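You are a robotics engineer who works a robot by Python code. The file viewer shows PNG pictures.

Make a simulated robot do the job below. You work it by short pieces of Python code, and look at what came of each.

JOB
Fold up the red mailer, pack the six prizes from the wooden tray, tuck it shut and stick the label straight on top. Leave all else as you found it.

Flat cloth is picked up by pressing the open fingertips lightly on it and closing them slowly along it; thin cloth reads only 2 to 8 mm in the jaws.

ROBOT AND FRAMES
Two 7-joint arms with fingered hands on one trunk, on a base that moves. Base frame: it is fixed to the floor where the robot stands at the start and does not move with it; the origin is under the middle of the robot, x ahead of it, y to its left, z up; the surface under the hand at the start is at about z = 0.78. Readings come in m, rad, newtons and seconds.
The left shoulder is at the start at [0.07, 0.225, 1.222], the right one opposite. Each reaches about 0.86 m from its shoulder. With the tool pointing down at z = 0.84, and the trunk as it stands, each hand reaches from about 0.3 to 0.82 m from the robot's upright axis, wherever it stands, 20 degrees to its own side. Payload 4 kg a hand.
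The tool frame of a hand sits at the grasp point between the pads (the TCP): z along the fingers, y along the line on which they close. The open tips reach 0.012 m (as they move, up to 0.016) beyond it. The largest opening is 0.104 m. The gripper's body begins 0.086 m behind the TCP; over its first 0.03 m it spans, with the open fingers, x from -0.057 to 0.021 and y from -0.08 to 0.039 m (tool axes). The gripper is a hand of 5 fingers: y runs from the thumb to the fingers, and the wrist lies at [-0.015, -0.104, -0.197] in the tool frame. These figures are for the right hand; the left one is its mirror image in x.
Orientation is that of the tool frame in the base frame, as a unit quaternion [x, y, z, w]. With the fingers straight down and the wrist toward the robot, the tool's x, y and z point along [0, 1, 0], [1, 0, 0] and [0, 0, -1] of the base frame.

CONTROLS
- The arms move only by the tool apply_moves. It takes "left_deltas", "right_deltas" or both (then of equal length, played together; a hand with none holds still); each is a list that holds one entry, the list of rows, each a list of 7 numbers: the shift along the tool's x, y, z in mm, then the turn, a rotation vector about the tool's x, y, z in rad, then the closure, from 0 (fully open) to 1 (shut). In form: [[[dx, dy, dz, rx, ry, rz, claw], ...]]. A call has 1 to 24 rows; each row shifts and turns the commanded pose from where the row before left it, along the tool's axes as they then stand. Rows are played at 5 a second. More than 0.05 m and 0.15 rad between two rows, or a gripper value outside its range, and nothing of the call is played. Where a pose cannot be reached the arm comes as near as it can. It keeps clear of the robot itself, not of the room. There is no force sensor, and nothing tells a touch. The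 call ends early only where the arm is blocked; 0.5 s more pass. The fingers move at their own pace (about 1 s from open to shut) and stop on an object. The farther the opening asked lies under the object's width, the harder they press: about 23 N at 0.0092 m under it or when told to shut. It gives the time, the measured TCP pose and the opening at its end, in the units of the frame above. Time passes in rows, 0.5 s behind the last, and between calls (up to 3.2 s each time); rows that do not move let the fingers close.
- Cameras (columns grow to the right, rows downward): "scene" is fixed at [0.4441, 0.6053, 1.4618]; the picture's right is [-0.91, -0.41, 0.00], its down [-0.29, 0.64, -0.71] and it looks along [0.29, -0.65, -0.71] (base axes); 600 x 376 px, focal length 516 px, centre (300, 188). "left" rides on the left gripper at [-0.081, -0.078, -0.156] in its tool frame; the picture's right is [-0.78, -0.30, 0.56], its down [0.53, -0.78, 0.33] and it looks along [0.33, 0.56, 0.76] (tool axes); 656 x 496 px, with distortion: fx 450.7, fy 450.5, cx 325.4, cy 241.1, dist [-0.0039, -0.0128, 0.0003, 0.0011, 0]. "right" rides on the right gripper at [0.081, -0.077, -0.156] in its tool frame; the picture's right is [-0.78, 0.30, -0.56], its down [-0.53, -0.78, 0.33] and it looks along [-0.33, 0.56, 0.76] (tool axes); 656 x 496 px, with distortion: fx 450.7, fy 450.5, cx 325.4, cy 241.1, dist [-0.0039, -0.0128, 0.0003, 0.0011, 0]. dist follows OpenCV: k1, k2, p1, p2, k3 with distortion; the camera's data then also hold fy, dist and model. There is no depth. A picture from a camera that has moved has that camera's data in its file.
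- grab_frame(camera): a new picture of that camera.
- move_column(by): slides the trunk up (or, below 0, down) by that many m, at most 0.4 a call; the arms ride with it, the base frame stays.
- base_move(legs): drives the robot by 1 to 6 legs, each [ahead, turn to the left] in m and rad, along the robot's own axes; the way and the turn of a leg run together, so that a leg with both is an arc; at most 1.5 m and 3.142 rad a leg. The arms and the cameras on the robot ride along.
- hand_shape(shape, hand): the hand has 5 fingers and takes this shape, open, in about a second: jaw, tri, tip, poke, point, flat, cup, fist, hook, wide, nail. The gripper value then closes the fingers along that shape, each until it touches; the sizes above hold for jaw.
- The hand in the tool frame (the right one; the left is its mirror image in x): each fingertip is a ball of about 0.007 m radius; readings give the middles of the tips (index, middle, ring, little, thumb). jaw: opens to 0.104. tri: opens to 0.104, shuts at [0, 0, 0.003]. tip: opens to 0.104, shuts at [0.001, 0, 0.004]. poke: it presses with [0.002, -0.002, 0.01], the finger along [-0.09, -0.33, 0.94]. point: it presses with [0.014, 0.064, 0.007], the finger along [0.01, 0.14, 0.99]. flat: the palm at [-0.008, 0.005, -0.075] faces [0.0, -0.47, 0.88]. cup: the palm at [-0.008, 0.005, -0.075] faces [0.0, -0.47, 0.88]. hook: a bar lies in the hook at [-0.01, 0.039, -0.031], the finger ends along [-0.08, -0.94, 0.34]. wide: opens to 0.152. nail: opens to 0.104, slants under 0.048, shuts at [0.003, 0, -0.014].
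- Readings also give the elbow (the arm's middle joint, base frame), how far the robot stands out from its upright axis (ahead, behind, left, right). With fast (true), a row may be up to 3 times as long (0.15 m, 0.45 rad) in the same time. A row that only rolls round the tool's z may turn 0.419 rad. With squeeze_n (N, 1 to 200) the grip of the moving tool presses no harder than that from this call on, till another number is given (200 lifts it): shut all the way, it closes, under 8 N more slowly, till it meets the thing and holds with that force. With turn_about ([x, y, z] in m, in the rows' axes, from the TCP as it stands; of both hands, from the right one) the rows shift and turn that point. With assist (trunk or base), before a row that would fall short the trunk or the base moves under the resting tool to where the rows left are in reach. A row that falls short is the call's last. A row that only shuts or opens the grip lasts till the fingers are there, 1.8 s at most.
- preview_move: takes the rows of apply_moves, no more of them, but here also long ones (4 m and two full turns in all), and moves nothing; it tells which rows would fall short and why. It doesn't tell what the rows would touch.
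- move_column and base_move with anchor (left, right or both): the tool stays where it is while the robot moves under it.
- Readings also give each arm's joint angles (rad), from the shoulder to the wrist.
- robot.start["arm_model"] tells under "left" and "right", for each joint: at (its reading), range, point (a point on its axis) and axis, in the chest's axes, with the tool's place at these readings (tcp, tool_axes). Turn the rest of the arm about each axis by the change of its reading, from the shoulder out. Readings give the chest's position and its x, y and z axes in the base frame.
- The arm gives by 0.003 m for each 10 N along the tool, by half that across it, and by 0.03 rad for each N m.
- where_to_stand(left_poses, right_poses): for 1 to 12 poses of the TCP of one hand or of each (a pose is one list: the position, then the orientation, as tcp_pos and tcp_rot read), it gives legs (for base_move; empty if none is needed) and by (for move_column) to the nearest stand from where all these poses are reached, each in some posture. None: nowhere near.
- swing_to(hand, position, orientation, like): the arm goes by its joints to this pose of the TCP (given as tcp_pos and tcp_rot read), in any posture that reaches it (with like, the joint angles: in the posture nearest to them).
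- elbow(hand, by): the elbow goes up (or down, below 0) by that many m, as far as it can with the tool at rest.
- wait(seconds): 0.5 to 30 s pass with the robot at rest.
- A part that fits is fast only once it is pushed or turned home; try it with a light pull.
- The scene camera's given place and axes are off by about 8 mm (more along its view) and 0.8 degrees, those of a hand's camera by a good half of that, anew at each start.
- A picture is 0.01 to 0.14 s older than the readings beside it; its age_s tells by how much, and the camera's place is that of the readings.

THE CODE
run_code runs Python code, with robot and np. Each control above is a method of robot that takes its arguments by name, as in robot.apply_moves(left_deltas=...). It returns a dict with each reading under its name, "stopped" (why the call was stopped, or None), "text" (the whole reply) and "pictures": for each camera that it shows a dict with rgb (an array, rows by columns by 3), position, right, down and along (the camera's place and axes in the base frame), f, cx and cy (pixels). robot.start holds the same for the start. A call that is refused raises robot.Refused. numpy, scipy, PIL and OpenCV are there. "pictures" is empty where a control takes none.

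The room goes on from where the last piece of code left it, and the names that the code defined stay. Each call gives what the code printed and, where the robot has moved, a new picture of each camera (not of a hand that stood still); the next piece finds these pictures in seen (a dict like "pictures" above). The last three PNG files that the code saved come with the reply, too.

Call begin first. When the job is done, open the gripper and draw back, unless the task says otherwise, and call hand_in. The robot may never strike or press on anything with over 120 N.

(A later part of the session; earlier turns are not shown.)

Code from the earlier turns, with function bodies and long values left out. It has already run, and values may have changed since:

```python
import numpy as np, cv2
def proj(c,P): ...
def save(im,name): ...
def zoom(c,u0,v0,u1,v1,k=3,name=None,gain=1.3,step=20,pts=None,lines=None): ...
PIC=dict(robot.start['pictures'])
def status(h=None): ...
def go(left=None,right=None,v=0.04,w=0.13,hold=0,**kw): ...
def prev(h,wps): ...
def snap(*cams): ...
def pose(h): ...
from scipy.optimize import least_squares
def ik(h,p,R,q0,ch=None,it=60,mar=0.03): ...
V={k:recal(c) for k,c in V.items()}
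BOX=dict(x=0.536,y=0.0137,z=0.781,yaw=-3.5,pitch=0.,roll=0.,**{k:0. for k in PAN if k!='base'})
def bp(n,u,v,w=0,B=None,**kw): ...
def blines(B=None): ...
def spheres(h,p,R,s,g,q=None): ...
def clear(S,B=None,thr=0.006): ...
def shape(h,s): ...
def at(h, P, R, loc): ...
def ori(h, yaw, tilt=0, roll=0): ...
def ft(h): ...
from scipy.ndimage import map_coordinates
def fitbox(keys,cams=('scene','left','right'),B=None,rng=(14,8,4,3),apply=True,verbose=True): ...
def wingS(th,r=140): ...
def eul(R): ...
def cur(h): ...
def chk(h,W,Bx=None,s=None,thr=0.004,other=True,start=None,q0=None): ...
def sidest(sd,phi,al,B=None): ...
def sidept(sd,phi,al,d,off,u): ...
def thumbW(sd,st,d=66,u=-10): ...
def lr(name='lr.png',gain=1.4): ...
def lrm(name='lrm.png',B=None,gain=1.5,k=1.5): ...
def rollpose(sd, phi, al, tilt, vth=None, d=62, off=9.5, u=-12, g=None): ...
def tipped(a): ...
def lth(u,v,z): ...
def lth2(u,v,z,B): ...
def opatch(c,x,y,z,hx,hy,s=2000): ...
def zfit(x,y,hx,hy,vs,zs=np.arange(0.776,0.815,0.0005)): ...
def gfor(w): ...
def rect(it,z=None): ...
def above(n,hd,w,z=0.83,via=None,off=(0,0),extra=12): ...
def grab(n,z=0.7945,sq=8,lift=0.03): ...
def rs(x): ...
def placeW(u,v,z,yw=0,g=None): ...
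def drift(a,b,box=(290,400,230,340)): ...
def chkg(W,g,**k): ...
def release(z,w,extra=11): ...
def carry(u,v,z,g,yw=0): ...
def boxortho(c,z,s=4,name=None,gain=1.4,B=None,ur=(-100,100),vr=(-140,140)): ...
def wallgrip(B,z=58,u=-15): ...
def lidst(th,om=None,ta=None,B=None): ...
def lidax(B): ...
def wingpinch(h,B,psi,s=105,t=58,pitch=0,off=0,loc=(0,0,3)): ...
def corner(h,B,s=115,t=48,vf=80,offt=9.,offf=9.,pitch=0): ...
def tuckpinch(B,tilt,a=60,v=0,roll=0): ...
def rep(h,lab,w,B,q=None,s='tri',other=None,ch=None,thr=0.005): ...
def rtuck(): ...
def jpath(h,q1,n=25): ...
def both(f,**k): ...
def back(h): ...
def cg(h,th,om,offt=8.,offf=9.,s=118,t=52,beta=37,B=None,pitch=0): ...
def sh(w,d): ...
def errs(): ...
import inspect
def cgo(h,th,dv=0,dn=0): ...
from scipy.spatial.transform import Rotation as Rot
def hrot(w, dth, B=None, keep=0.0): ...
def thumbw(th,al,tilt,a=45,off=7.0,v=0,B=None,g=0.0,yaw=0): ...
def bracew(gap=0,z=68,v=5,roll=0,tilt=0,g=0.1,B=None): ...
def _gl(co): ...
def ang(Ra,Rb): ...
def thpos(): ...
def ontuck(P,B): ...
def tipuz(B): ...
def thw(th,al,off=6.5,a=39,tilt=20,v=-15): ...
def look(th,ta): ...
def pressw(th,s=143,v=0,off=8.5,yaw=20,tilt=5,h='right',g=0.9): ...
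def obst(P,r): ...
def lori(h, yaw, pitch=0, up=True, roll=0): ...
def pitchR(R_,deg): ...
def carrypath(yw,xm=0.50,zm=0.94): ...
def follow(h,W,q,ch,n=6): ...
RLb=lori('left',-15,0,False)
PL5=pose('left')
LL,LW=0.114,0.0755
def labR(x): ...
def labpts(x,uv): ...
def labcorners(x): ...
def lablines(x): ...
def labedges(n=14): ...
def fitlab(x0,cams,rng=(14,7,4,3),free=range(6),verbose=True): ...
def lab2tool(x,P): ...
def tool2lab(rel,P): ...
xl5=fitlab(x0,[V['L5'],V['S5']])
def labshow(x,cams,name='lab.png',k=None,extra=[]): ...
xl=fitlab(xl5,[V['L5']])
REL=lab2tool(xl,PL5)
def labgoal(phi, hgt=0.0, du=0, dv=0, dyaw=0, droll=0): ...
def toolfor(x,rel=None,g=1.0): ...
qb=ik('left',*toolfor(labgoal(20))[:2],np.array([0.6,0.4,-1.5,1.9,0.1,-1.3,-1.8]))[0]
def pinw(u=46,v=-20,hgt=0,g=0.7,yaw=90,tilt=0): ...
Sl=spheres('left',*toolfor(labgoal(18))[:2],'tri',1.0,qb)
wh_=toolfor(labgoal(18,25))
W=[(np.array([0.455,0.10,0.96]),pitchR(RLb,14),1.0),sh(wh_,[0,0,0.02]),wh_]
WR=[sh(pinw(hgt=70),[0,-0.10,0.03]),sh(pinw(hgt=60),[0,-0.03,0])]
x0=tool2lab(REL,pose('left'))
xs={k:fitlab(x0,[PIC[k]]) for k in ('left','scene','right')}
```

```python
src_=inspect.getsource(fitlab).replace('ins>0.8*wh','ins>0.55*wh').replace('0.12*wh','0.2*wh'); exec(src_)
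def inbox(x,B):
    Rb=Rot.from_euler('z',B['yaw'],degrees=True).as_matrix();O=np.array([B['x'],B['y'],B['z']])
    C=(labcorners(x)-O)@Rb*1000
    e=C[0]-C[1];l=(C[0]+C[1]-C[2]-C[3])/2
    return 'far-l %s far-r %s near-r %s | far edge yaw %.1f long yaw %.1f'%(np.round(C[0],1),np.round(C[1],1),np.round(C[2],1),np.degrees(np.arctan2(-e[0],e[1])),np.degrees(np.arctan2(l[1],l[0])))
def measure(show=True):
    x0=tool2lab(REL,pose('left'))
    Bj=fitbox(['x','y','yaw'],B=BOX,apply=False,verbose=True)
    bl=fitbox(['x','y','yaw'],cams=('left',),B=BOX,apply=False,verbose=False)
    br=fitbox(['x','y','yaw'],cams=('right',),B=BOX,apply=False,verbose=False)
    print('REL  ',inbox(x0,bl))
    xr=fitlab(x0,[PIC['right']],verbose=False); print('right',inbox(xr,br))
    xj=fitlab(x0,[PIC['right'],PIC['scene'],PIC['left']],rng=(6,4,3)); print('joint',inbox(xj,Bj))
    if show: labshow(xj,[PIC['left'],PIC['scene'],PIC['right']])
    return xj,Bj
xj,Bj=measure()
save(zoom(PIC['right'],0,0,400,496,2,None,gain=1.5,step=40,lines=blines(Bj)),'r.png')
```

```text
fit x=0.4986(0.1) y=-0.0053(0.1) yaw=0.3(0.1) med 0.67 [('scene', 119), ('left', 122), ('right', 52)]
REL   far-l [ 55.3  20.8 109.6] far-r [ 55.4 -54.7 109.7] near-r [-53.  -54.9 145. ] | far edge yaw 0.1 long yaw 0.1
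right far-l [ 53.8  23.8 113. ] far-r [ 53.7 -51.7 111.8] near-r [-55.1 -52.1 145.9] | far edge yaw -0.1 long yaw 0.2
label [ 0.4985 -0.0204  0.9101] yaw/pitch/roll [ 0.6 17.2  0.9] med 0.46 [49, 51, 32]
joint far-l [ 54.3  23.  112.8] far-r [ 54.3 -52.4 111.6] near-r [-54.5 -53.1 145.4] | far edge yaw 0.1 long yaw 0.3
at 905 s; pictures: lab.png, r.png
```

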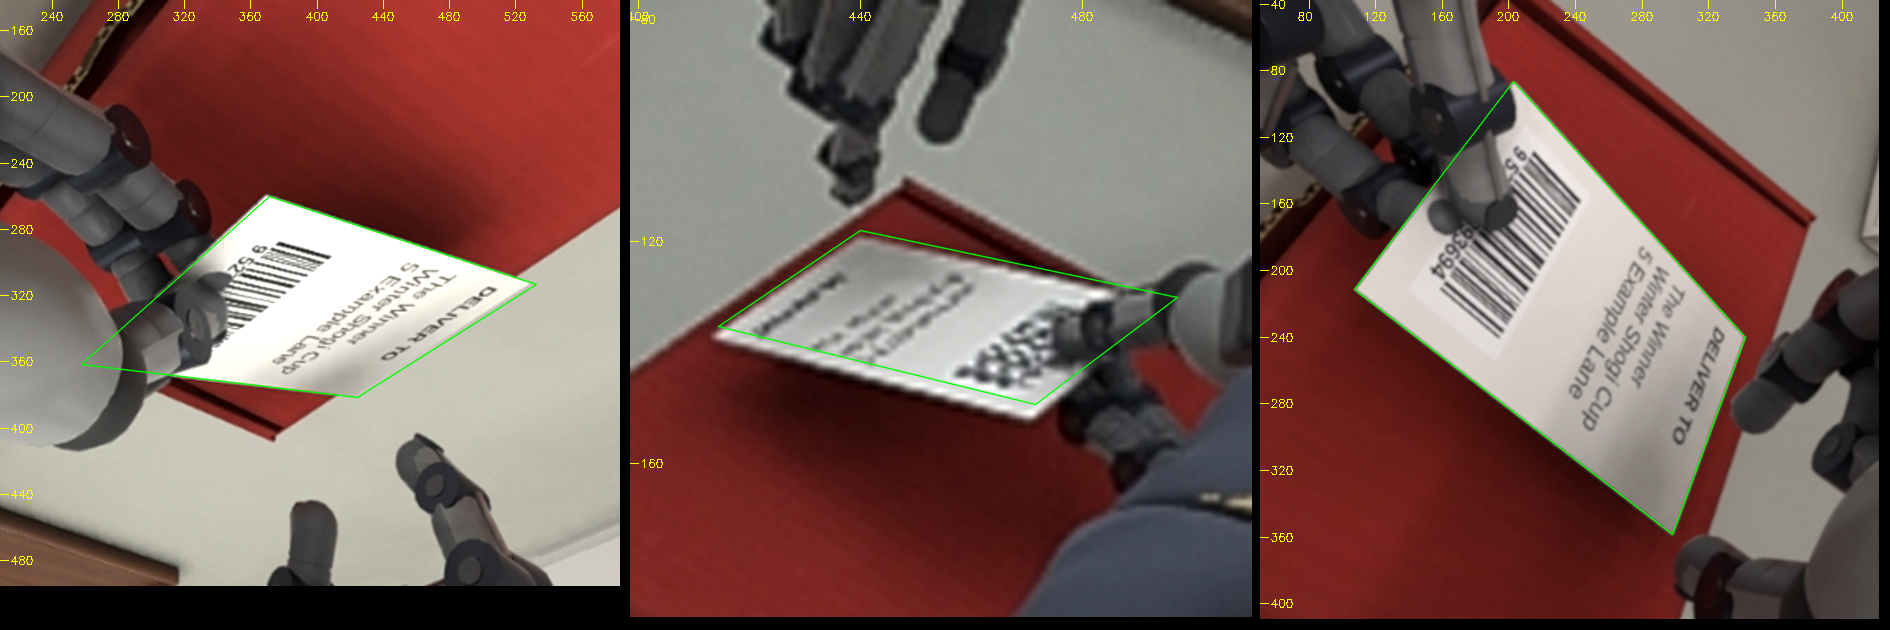

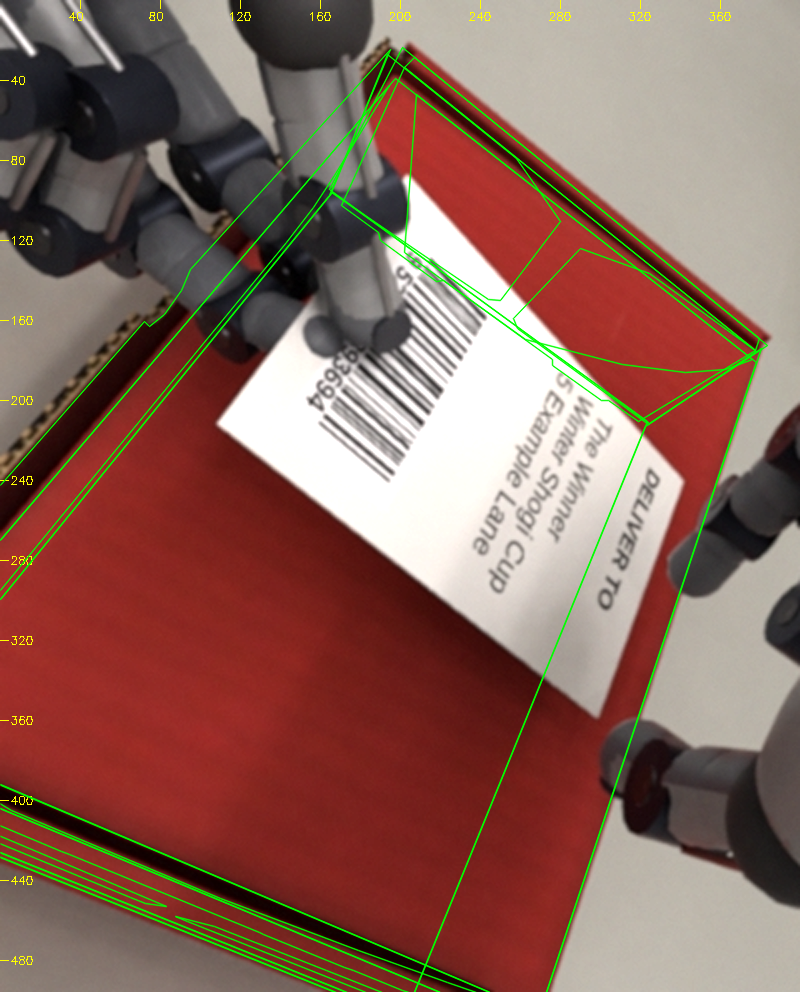

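```python
wl=sh(wh_,[0.0025,-0.003,-0.022])
go(left=[wl],v=0.004,hold=1)
go(right=[sh(pinw(hgt=30),[0,-0.004,0])],v=0.008,hold=2)
status()
snap('scene','left','right')
xj,Bj=measure()
save(zoom(PIC['right'],40,40,440,460,2.2,None,gain=1.5,step=40),'r.png')
```

```text
left p=[ 0.4532 -0.0232  0.9007] gap=0.0018 q=[ 0.67  0.35 -1.44  1.89  0.24 -1.39 -1.86] err(mm)=[-2.   1.1  1.3] ang=0.001
right p=[ 0.5437 -0.0272  0.9037] gap=0.0329 q=[ 1.04  0.4  -1.37  1.24  1.64 -0.96 -0.97] err(mm)=[-0.6 -0.4 -0.8] ang=0.005
fit x=0.4979(0.1) y=-0.0017(0.2) yaw=0.3(0.1) med 0.49 [('scene', 148), ('left', 105), ('right', 54)]
REL   far-l [57.5 17.4 87.7] far-r [ 57.5 -58.1  87.8] near-r [-50.9 -58.  123.1] | far edge yaw -0.0 long yaw -0.0
right far-l [56.4 17.2 93. ] far-r [ 57.1 -58.3  91.7] near-r [-52.3 -59.8 123.8] | far edge yaw 0.5 long yaw 0.8
label [ 0.5019 -0.0224  0.8881] yaw/pitch/roll [ 1.4 17.2  0.6] med 0.65 [47, 50, 44]
joint far-l [57.7 18.  90.6] far-r [ 58.8 -57.5  89.8] near-r [-50.1 -59.4 123.5] | far edge yaw 0.9 long yaw 1.0
at 908 s; pictures: scene, right, left, lab.png, r.png
```

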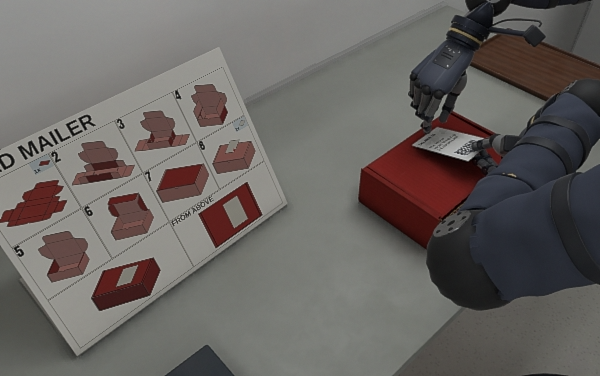

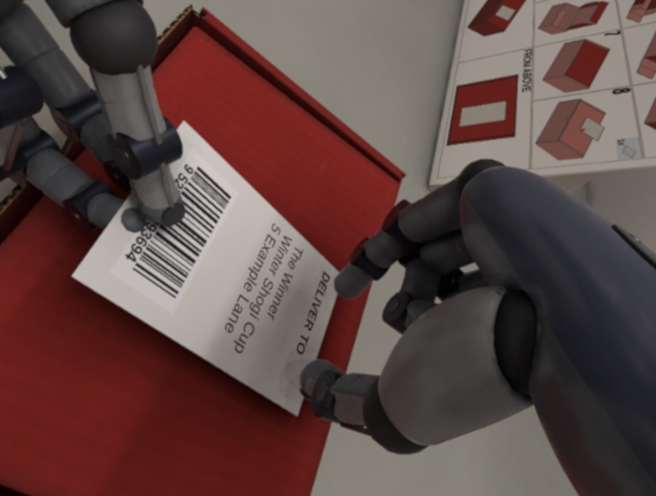

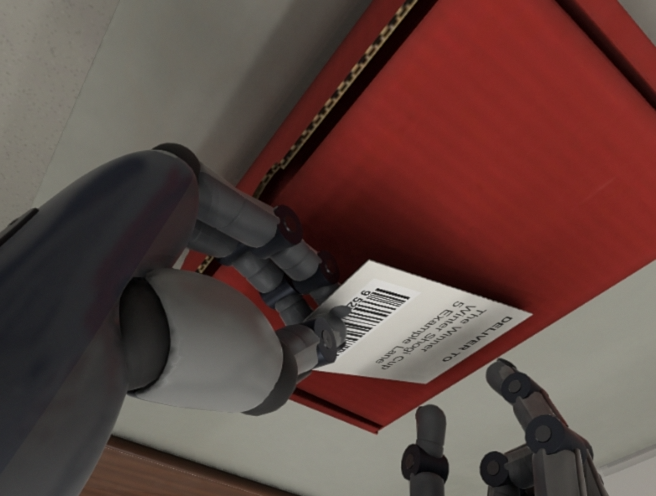

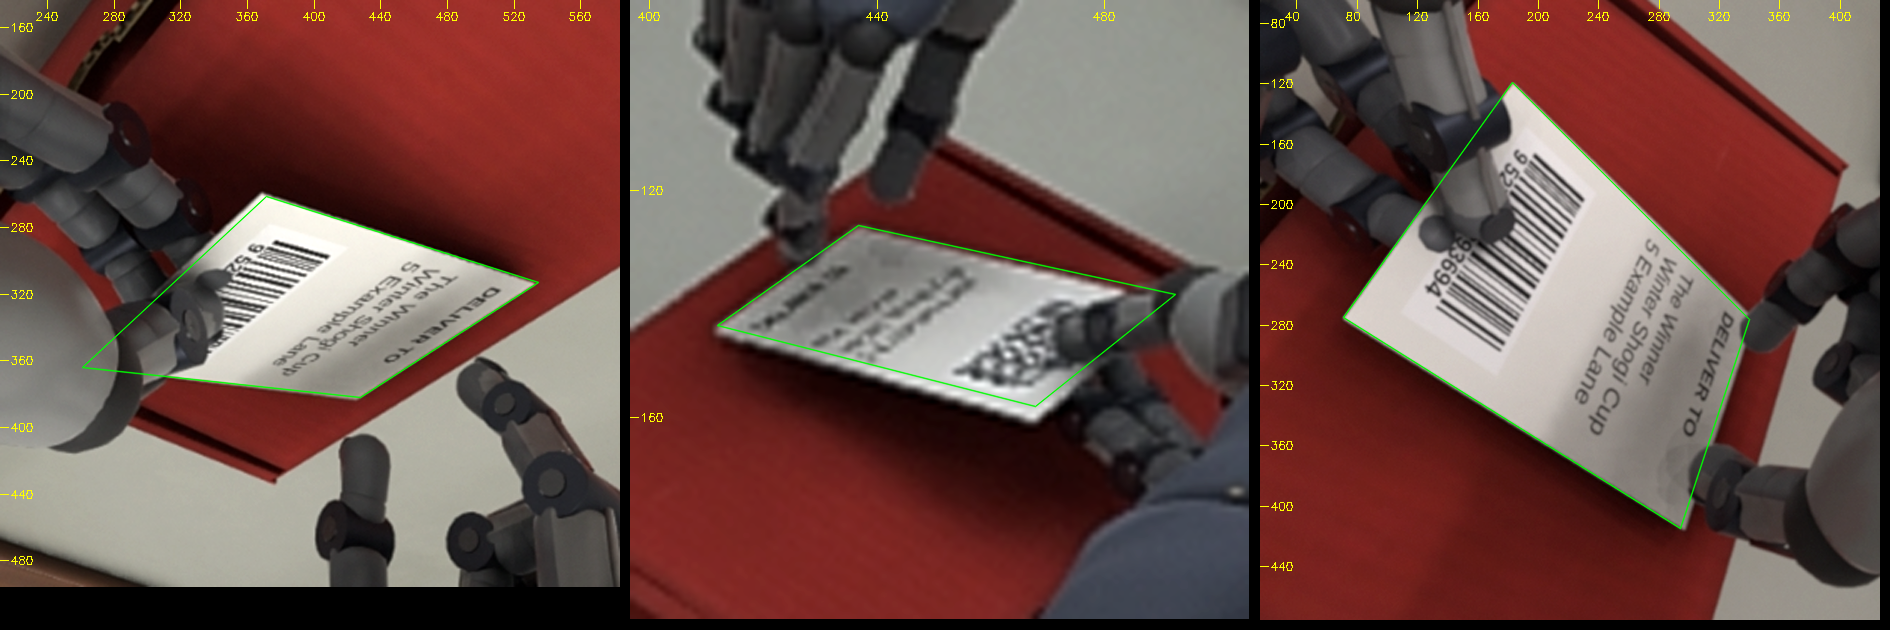

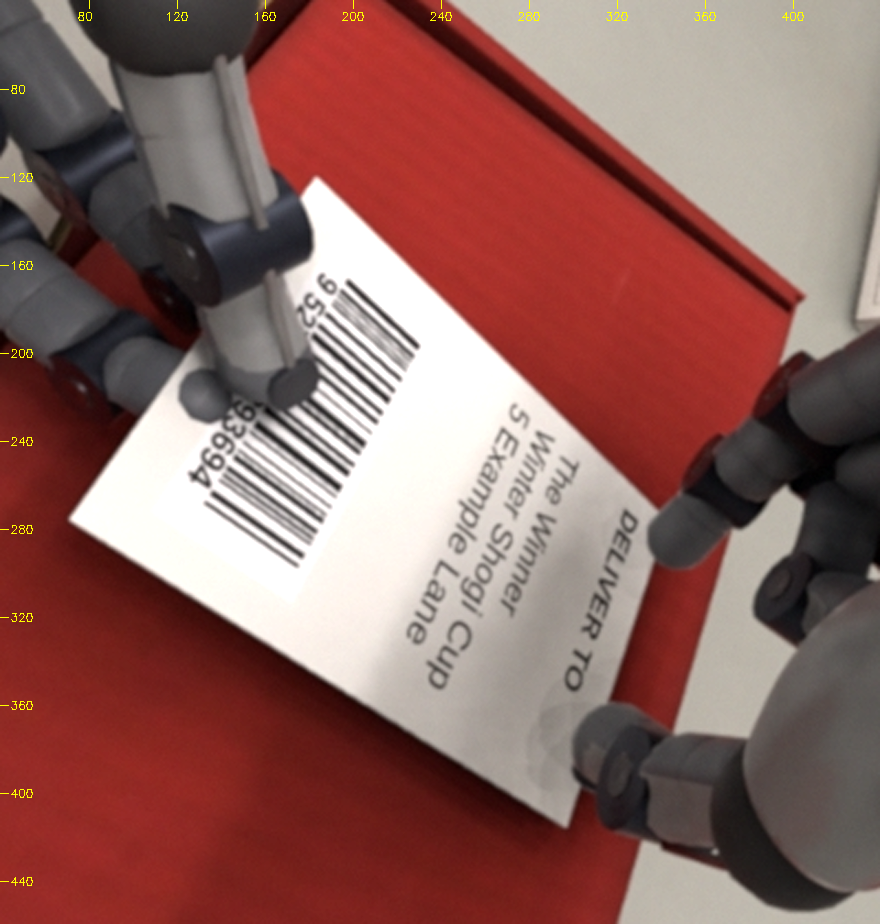

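```python
def yawabout(w,P,deg):
    M=Rot.from_euler('z',deg,degrees=True).as_matrix(); return (P+M@(w[0]-P),M@w[1])+tuple(w[2:])
REL=lab2tool(xj,pose('left'))
wl=sh(yawabout(wl,xj[:3],-0.7),[0,0,-0.006])
go(left=[wl],v=0.003,hold=1)
status('left')
snap('scene','left','right')
xj,Bj=measure()
save(zoom(PIC['right'],40,40,440,460,2.2,None,gain=1.5,step=40),'r.png')
```

```text
left p=[ 0.4535 -0.0236  0.8957] gap=0.0018 q=[ 0.67  0.35 -1.45  1.88  0.23 -1.37 -1.87] err(mm)=[-1.7  0.1  2.3] ang=0.005
fit x=0.4986(0.1) y=-0.0016(0.2) yaw=0.6(0.1) med 0.65 [('scene', 144), ('left', 100), ('right', 67)]
REL   far-l [57.8 23.2 85.3] far-r [ 57.8 -52.3  84.6] near-r [-51.  -52.6 118.5] | far edge yaw -0.0 long yaw 0.1
right far-l [57.1 16.9 87.4] far-r [ 57.1 -58.6  86. ] near-r [-52.3 -59.3 118.1] | far edge yaw 0.0 long yaw 0.3
label [ 0.5022 -0.0226  0.8832] yaw/pitch/roll [ 1.  17.1  0.7] med 0.72 [49, 52, 44]
joint far-l [57.8 17.1 85.9] far-r [ 58.  -58.4  85. ] near-r [-50.9 -59.  118.6] | far edge yaw 0.1 long yaw 0.4
at 909 s; pictures: scene, left, lab.png, r.png
```

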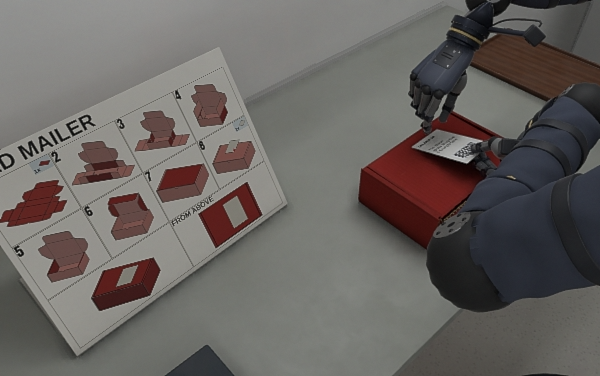

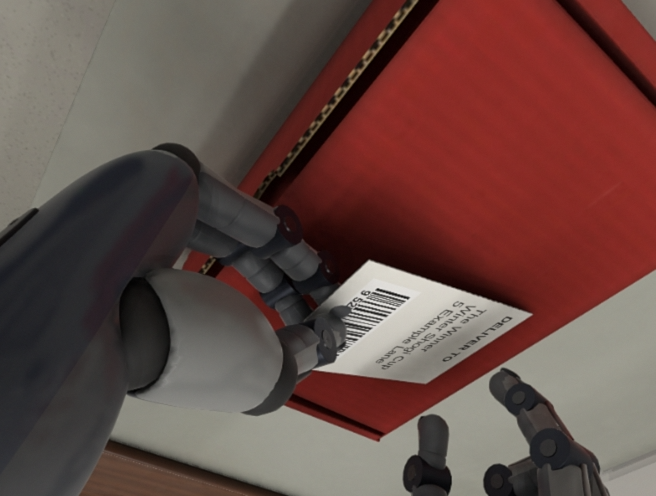

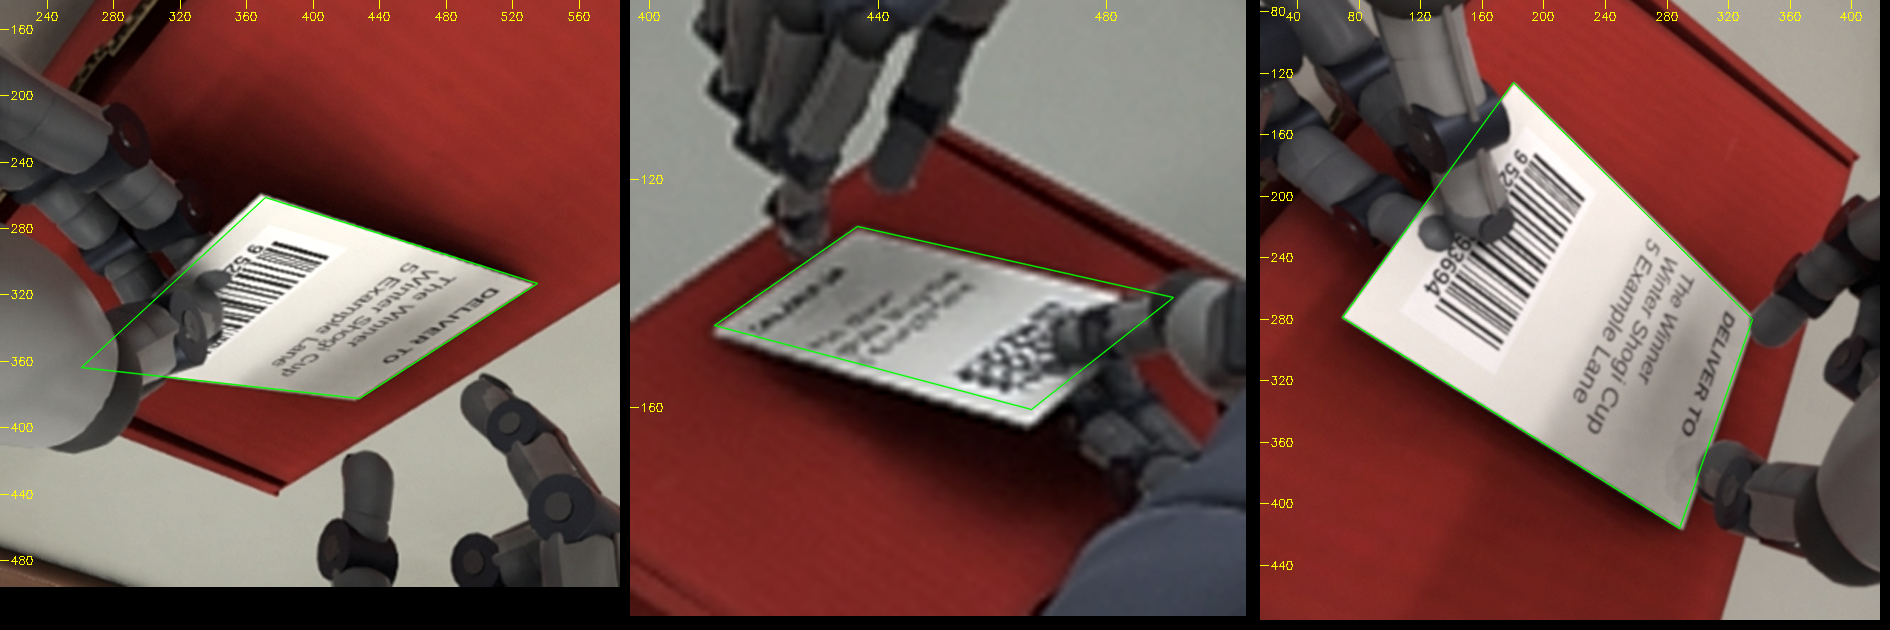

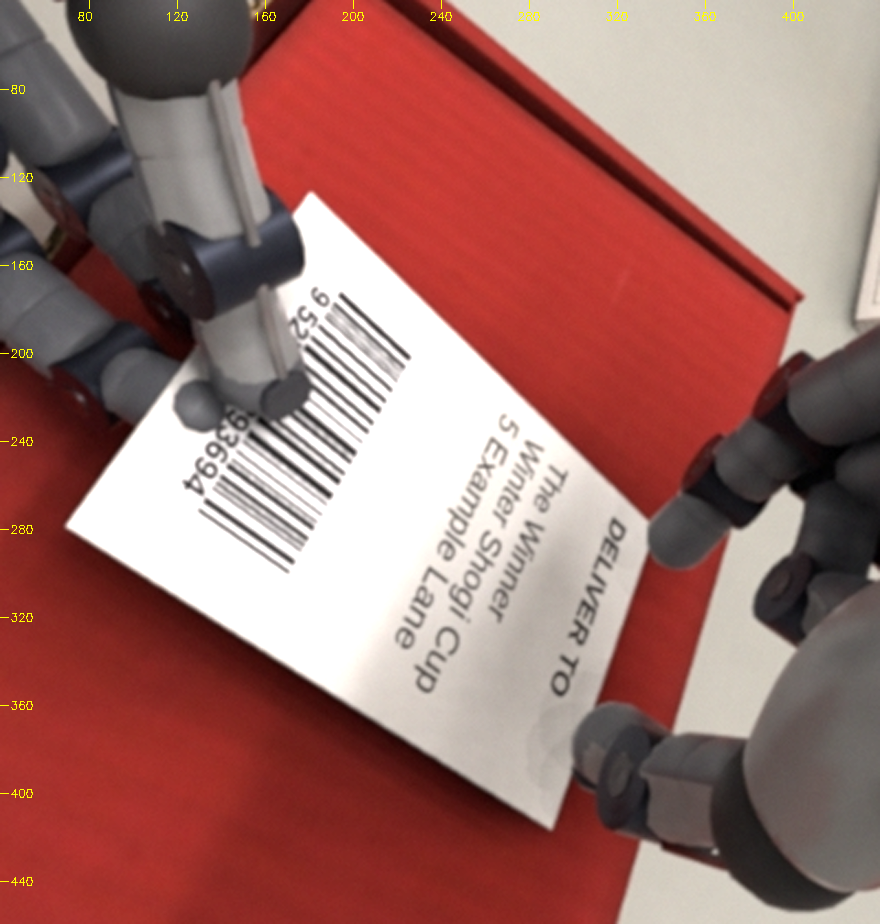

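```python
wl=sh(wl,[0,0,-0.002]); go(left=[wl],v=0.002,hold=1)
pv=lambda hgt:sh(pinw(u=48.5,v=-20,hgt=hgt),[0.0006,0.0004,0.0008])
go(right=[pv(12)],v=0.006,hold=1); status('right')
go(right=[pv(1.5)],v=0.002,hold=1)
status(); print(ft('right'))
snap('scene','left','right')
xj,Bj=measure()
save(zoom(PIC['right'],40,40,440,460,2.2,None,gain=1.5,step=40),'r.png')
```

```text
right p=[ 0.5479 -0.0226  0.8873] gap=0.0329 q=[ 1.01  0.37 -1.36  1.17  1.64 -0.95 -1.02] err(mm)=[ 0.3 -0.2 -0.1] ang=0.005
left p=[ 0.4528 -0.0235  0.8951] gap=0.0002 q=[ 0.67  0.35 -1.45  1.88  0.23 -1.36 -1.87] err(mm)=[-2.4  0.2  3.7] ang=0.007
right p=[ 0.5491 -0.0227  0.8795] gap=0.0281 q=[ 1.    0.36 -1.36  1.15  1.64 -0.94 -1.04] err(mm)=[ 1.5 -0.3  2.6] ang=0.008
[[  1.   17.8   2.5]
 [ -9.6  -4.  -52.1]
 [-24.3  -7.9 -59.7]
 [-36.6  -7.8 -66.3]
 [  0.1 -18.    1.6]]
fit x=0.4988(0.1) y=-0.0041(0.1) yaw=0.7(0.1) med 0.63 [('scene', 148), ('left', 94), ('right', 62)]
REL   far-l [56.5 22.7 84.8] far-r [ 56.8 -52.8  84.1] near-r [-52.1 -53.5 118. ] | far edge yaw 0.2 long yaw 0.4
right far-l [58.3 17.5 85.2] far-r [ 58.1 -58.   84.4] near-r [-51.6 -58.  115.6] | far edge yaw -0.2 long yaw -0.0
label [ 0.5019 -0.0238  0.8801] yaw/pitch/roll [ 0.3 15.3  1. ] med 0.60 [35, 40, 33]
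joint far-l [58.2 17.6 84.7] far-r [ 57.4 -57.9  83.5] near-r [-52.6 -57.1 113.6] | far edge yaw -0.6 long yaw -0.4
at 913 s; pictures: scene, right, lab.png, r.png
```

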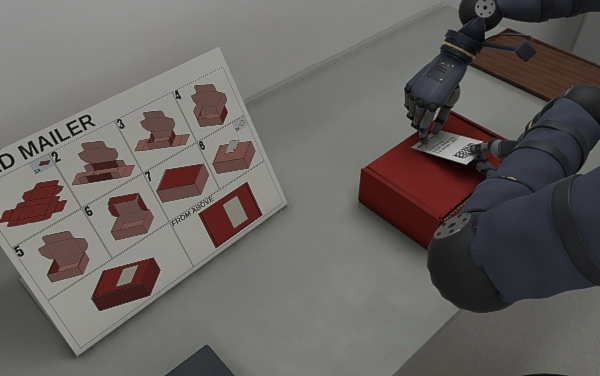

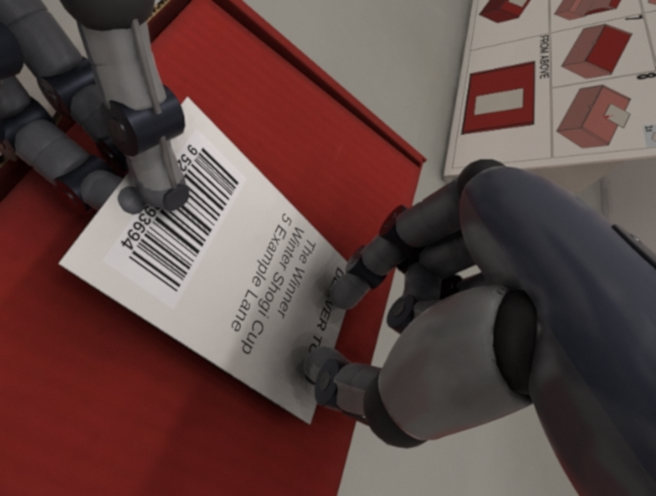

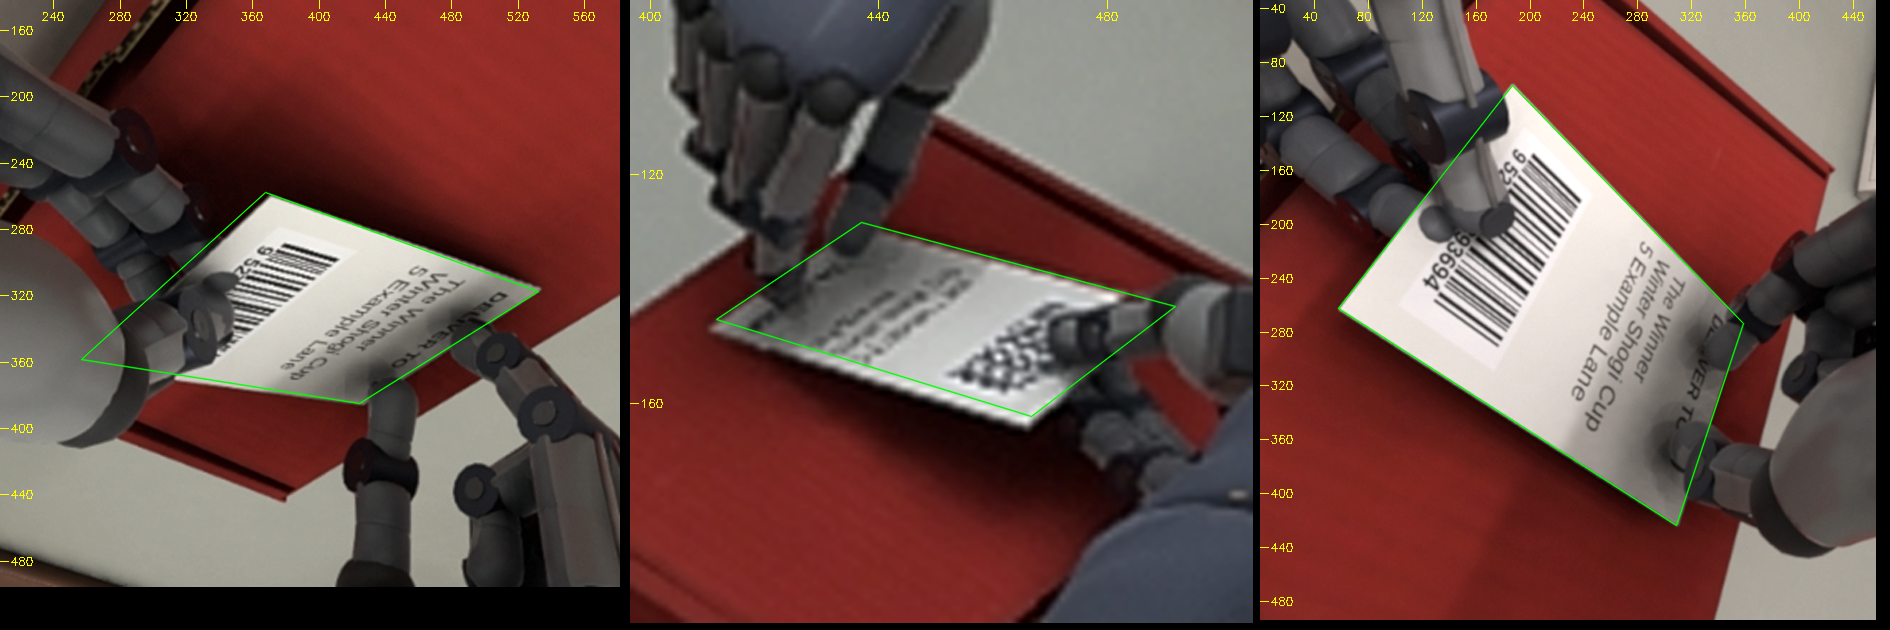

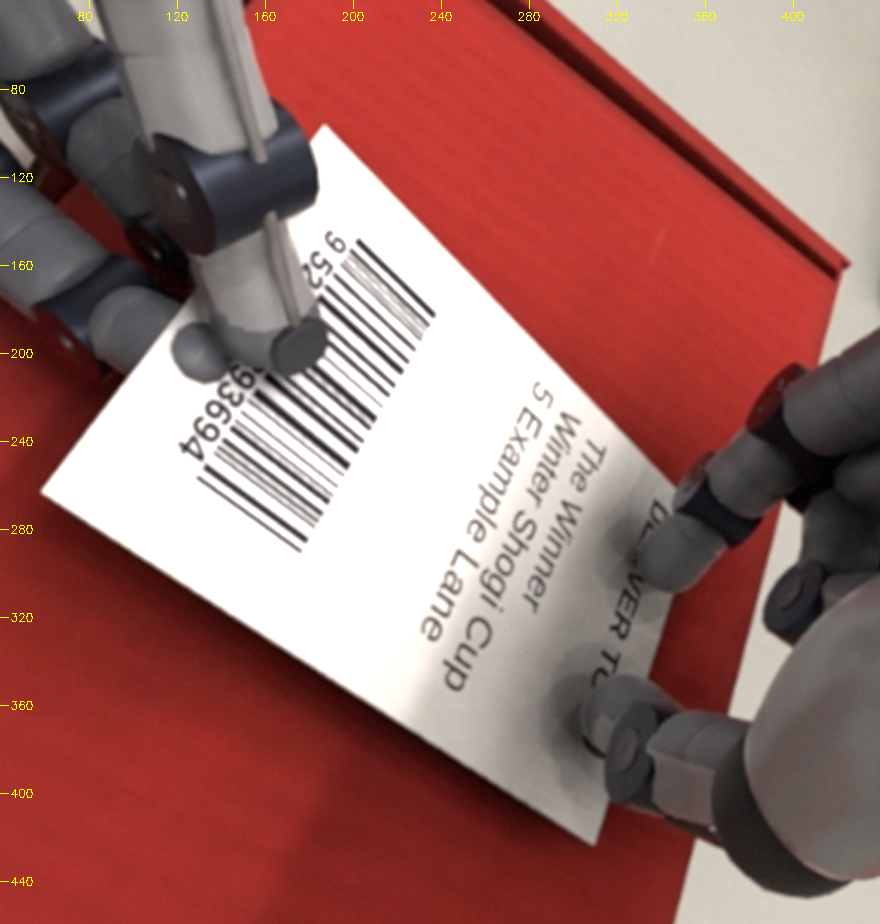

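```python
go(left=[(wl[0],wl[1],0.93)],hold=2)
go(left=[(wl[0],wl[1],0.85)],hold=3)
status(); print(ft('left'))
snap('scene','left','right')
xr=fitlab(np.r_[xj[:2],xj[2]-0.004,xj[3],12,0],[PIC['right']]); br=fitbox(['x','y','yaw'],cams=('right',),B=BOX,apply=False); print(inbox(xr,br))
print(clear(cur('left'),BOX,0.02))
lr()
```

```text
left p=[ 0.4537 -0.0221  0.897 ] gap=0.0156 q=[ 0.68  0.36 -1.45  1.88  0.25 -1.36 -1.88] err(mm)=[-1.5  1.6  5.6] ang=0.009
right p=[ 0.5467 -0.0229  0.8794] gap=0.0323 q=[ 1.    0.36 -1.36  1.15  1.64 -0.94 -1.04] err(mm)=[-1.  -0.5  2.5] ang=0.006
[[ -9.3  15.1   4. ]
 [  8.9  15.2   3.6]
 [ 25.5  -7.4 -55.3]
 [ 36.4  -8.6 -62.3]
 [  0.1 -15.8   3.5]]
label [ 0.5032 -0.0235  0.8793] yaw/pitch/roll [ 0.6 13.3  1.2] med 0.11 [39]
fit x=0.5016(0.1) y=-0.0017(0.2) yaw=0.5(0.1) med 0.15 [('right', 64)]
far-l [57.  16.  85.9] far-r [ 56.7 -59.5  84.4] near-r [-54.2 -59.6 110.6] | far edge yaw -0.2 long yaw 0.1
[('F', 'f1', 7), ('lid', 'f1', 7), ('tuck', 'f1', 8), ('lid', 'f0', 11), ('tuck', 'f0', 14), ('F', 'f0', 16)]
at 916 s; pictures: scene, right, left, lr.png
```

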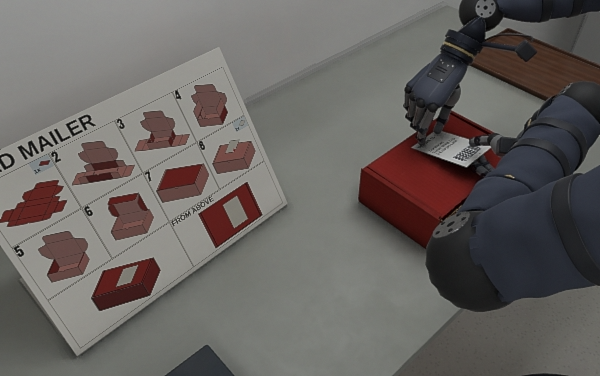

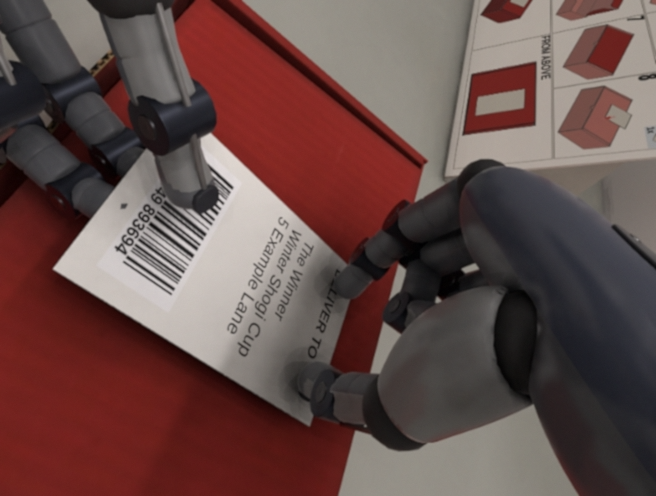

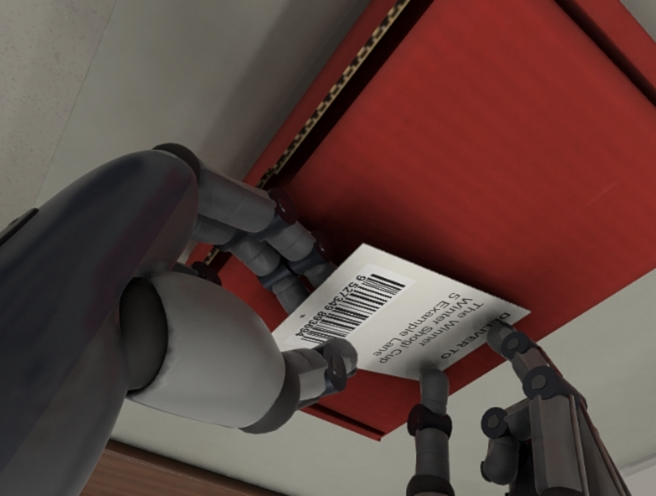

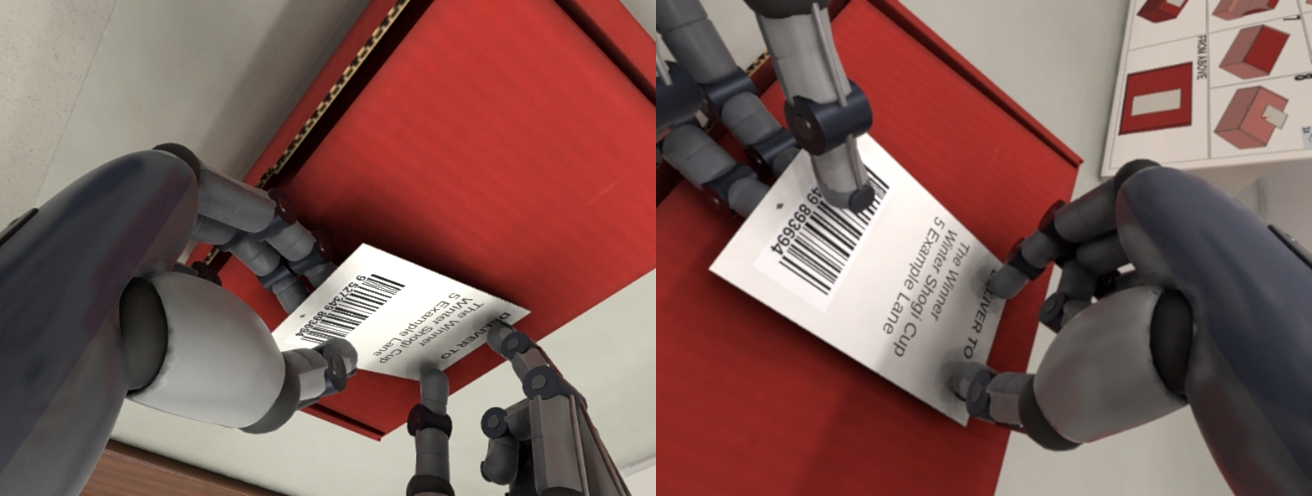

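```python
fitbox(['x','y','yaw'],cams=('scene',),B=BOX,apply=False)
wl=(wl[0]+np.array([0,0,0.004]),wl[1],0.85)
go(left=[wl],v=0.002,hold=2)
status()
wl=sh(wl,[0,0,0.002])
go(left=[wl],v=0.002,hold=2)
status()
snap('scene','left','right')
fitbox(['x','y','yaw'],cams=('scene',),B=BOX,apply=False)
xr=fitlab(xr,[PIC['right']]); br=fitbox(['x','y','yaw'],cams=('right',),B=BOX,apply=False); print(inbox(xr,br))
save(np.hstack([zoom(PIC['left'],170,140,420,340,3.5,None,gain=2.2,step=40),zoom(PIC['right'],0,40,250,240,3.5,None,gain=2.2,step=40)]),'l.png')
```

```text
fit x=0.4967(0.4) y=-0.0024(0.3) yaw=-0.4(0.3) med 0.31 [('scene', 150)]
left p=[ 0.4519 -0.0233  0.8964] gap=0.0155 q=[ 0.67  0.36 -1.45  1.89  0.24 -1.37 -1.87] err(mm)=[-3.4  0.4  1. ] ang=0.007
right p=[ 0.547  -0.0222  0.878 ] gap=0.0349 q=[ 1.    0.36 -1.36  1.15  1.64 -0.94 -1.04] err(mm)=[-0.7  0.1  1.1] ang=0.006
left p=[ 0.4528 -0.0232  0.898 ] gap=0.0143 q=[ 0.67  0.36 -1.45  1.89  0.24 -1.37 -1.87] err(mm)=[-2.5  0.6  0.6] ang=0.003
right p=[ 0.5476 -0.0235  0.8793] gap=0.0329 q=[ 1.    0.36 -1.36  1.15  1.64 -0.94 -1.03] err(mm)=[-0.1 -1.1  2.4] ang=0.006
fit x=0.4967(0.5) y=-0.0023(0.3) yaw=-0.4(0.4) med 0.31 [('scene', 148)]
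label [ 0.5028 -0.0237  0.88  ] yaw/pitch/roll [ 1.  14.2  1.4] med 0.13 [37]
fit x=0.5016(0.1) y=-0.0016(0.2) yaw=0.6(0.1) med 0.16 [('right', 63)]
far-l [56.2 16.1 85.9] far-r [ 56.3 -59.4  84.1] near-r [-54.2 -60.3 112.1] | far edge yaw 0.1 long yaw 0.5
at 918 s; pictures: scene, l.png
```

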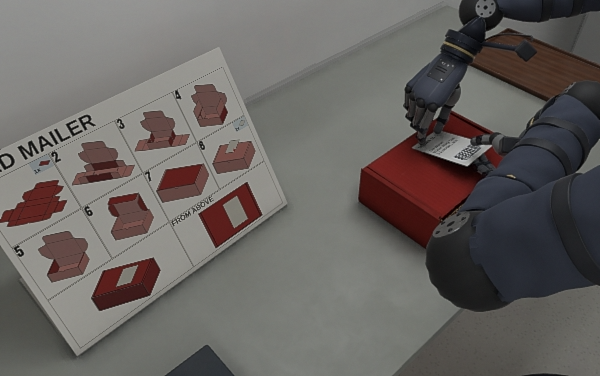

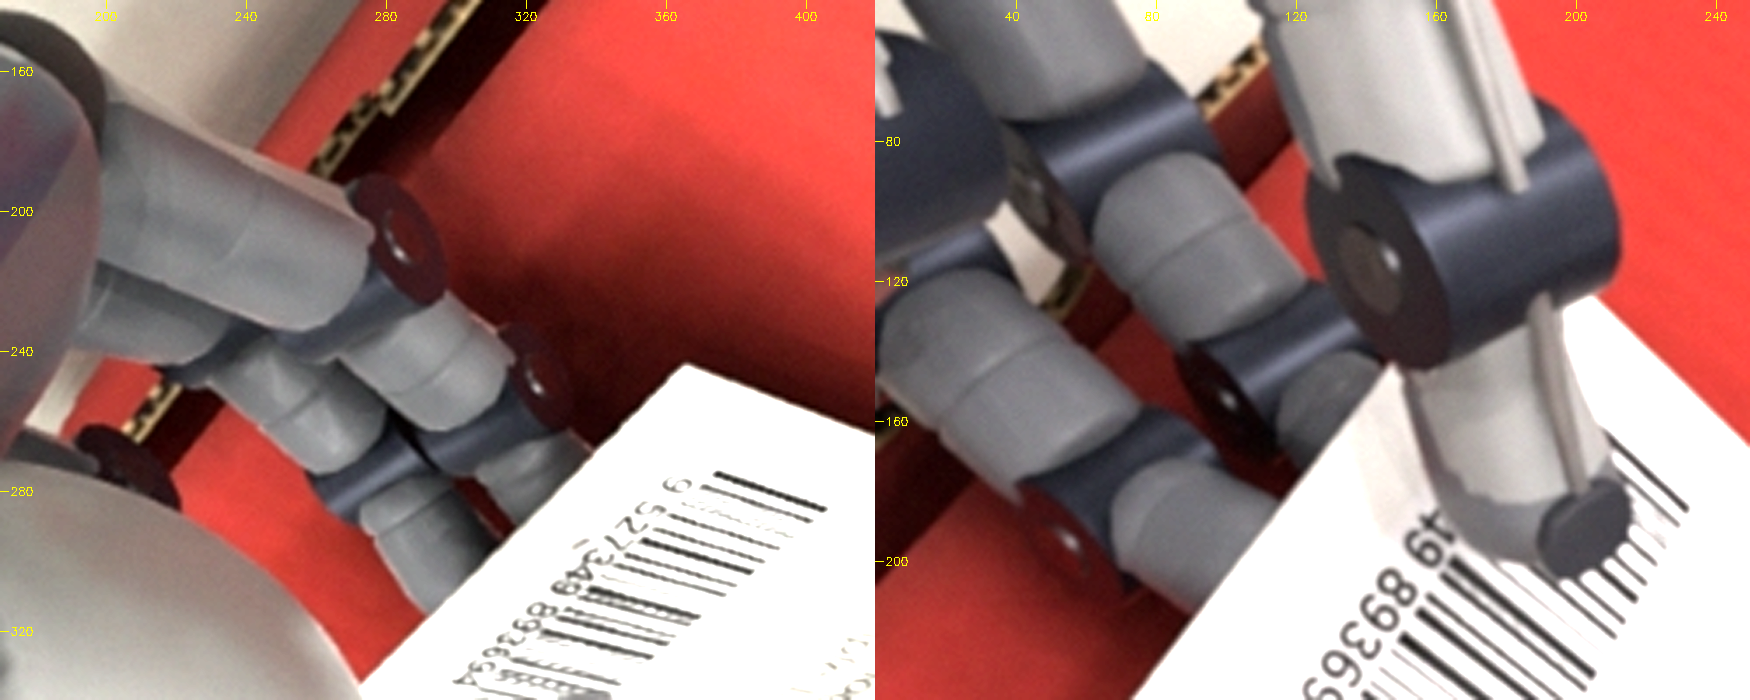

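```python
go(left=[sh(wl,[-0.004,0,0.002]),sh(wl,[-0.030,0,0.003])],right=[pv(1.0),pv(0.0)],v=0.002,hold=2)
status()
snap('scene','left','right')
xr=fitlab(np.r_[0.501,-0.0235,0.8645,0.6,0,0],[PIC['right']]); br=fitbox(['x','y','yaw'],cams=('right',),B=BOX,apply=False); print(inbox(xr,br))
lr(gain=1.2)
```

```text
left p=[ 0.4229 -0.023   0.9026] gap=0.0146 q=[ 0.64  0.36 -1.48  1.97  0.19 -1.43 -1.83] err(mm)=[-2.3  0.7  2.2] ang=0.005
right p=[ 0.5475 -0.0227  0.8749] gap=0.0315 q=[ 1.    0.36 -1.36  1.14  1.64 -0.94 -1.04] err(mm)=[-0.2 -0.4 -0.5] ang=0.005
label [ 0.4988 -0.0229  0.8632] yaw/pitch/roll [ 0.7 -2.   1.4] med 0.02 [43]
fit x=0.4987(0.1) y=-0.0029(0.2) yaw=0.6(0.1) med 0.1 [('right', 56)]
far-l [56.8 17.8 85.2] far-r [ 57.  -57.7  83.4] near-r [-57.  -57.9  79.3] | far edge yaw 0.2 long yaw 0.1
at 922 s; pictures: scene, right, left, lr.png
```

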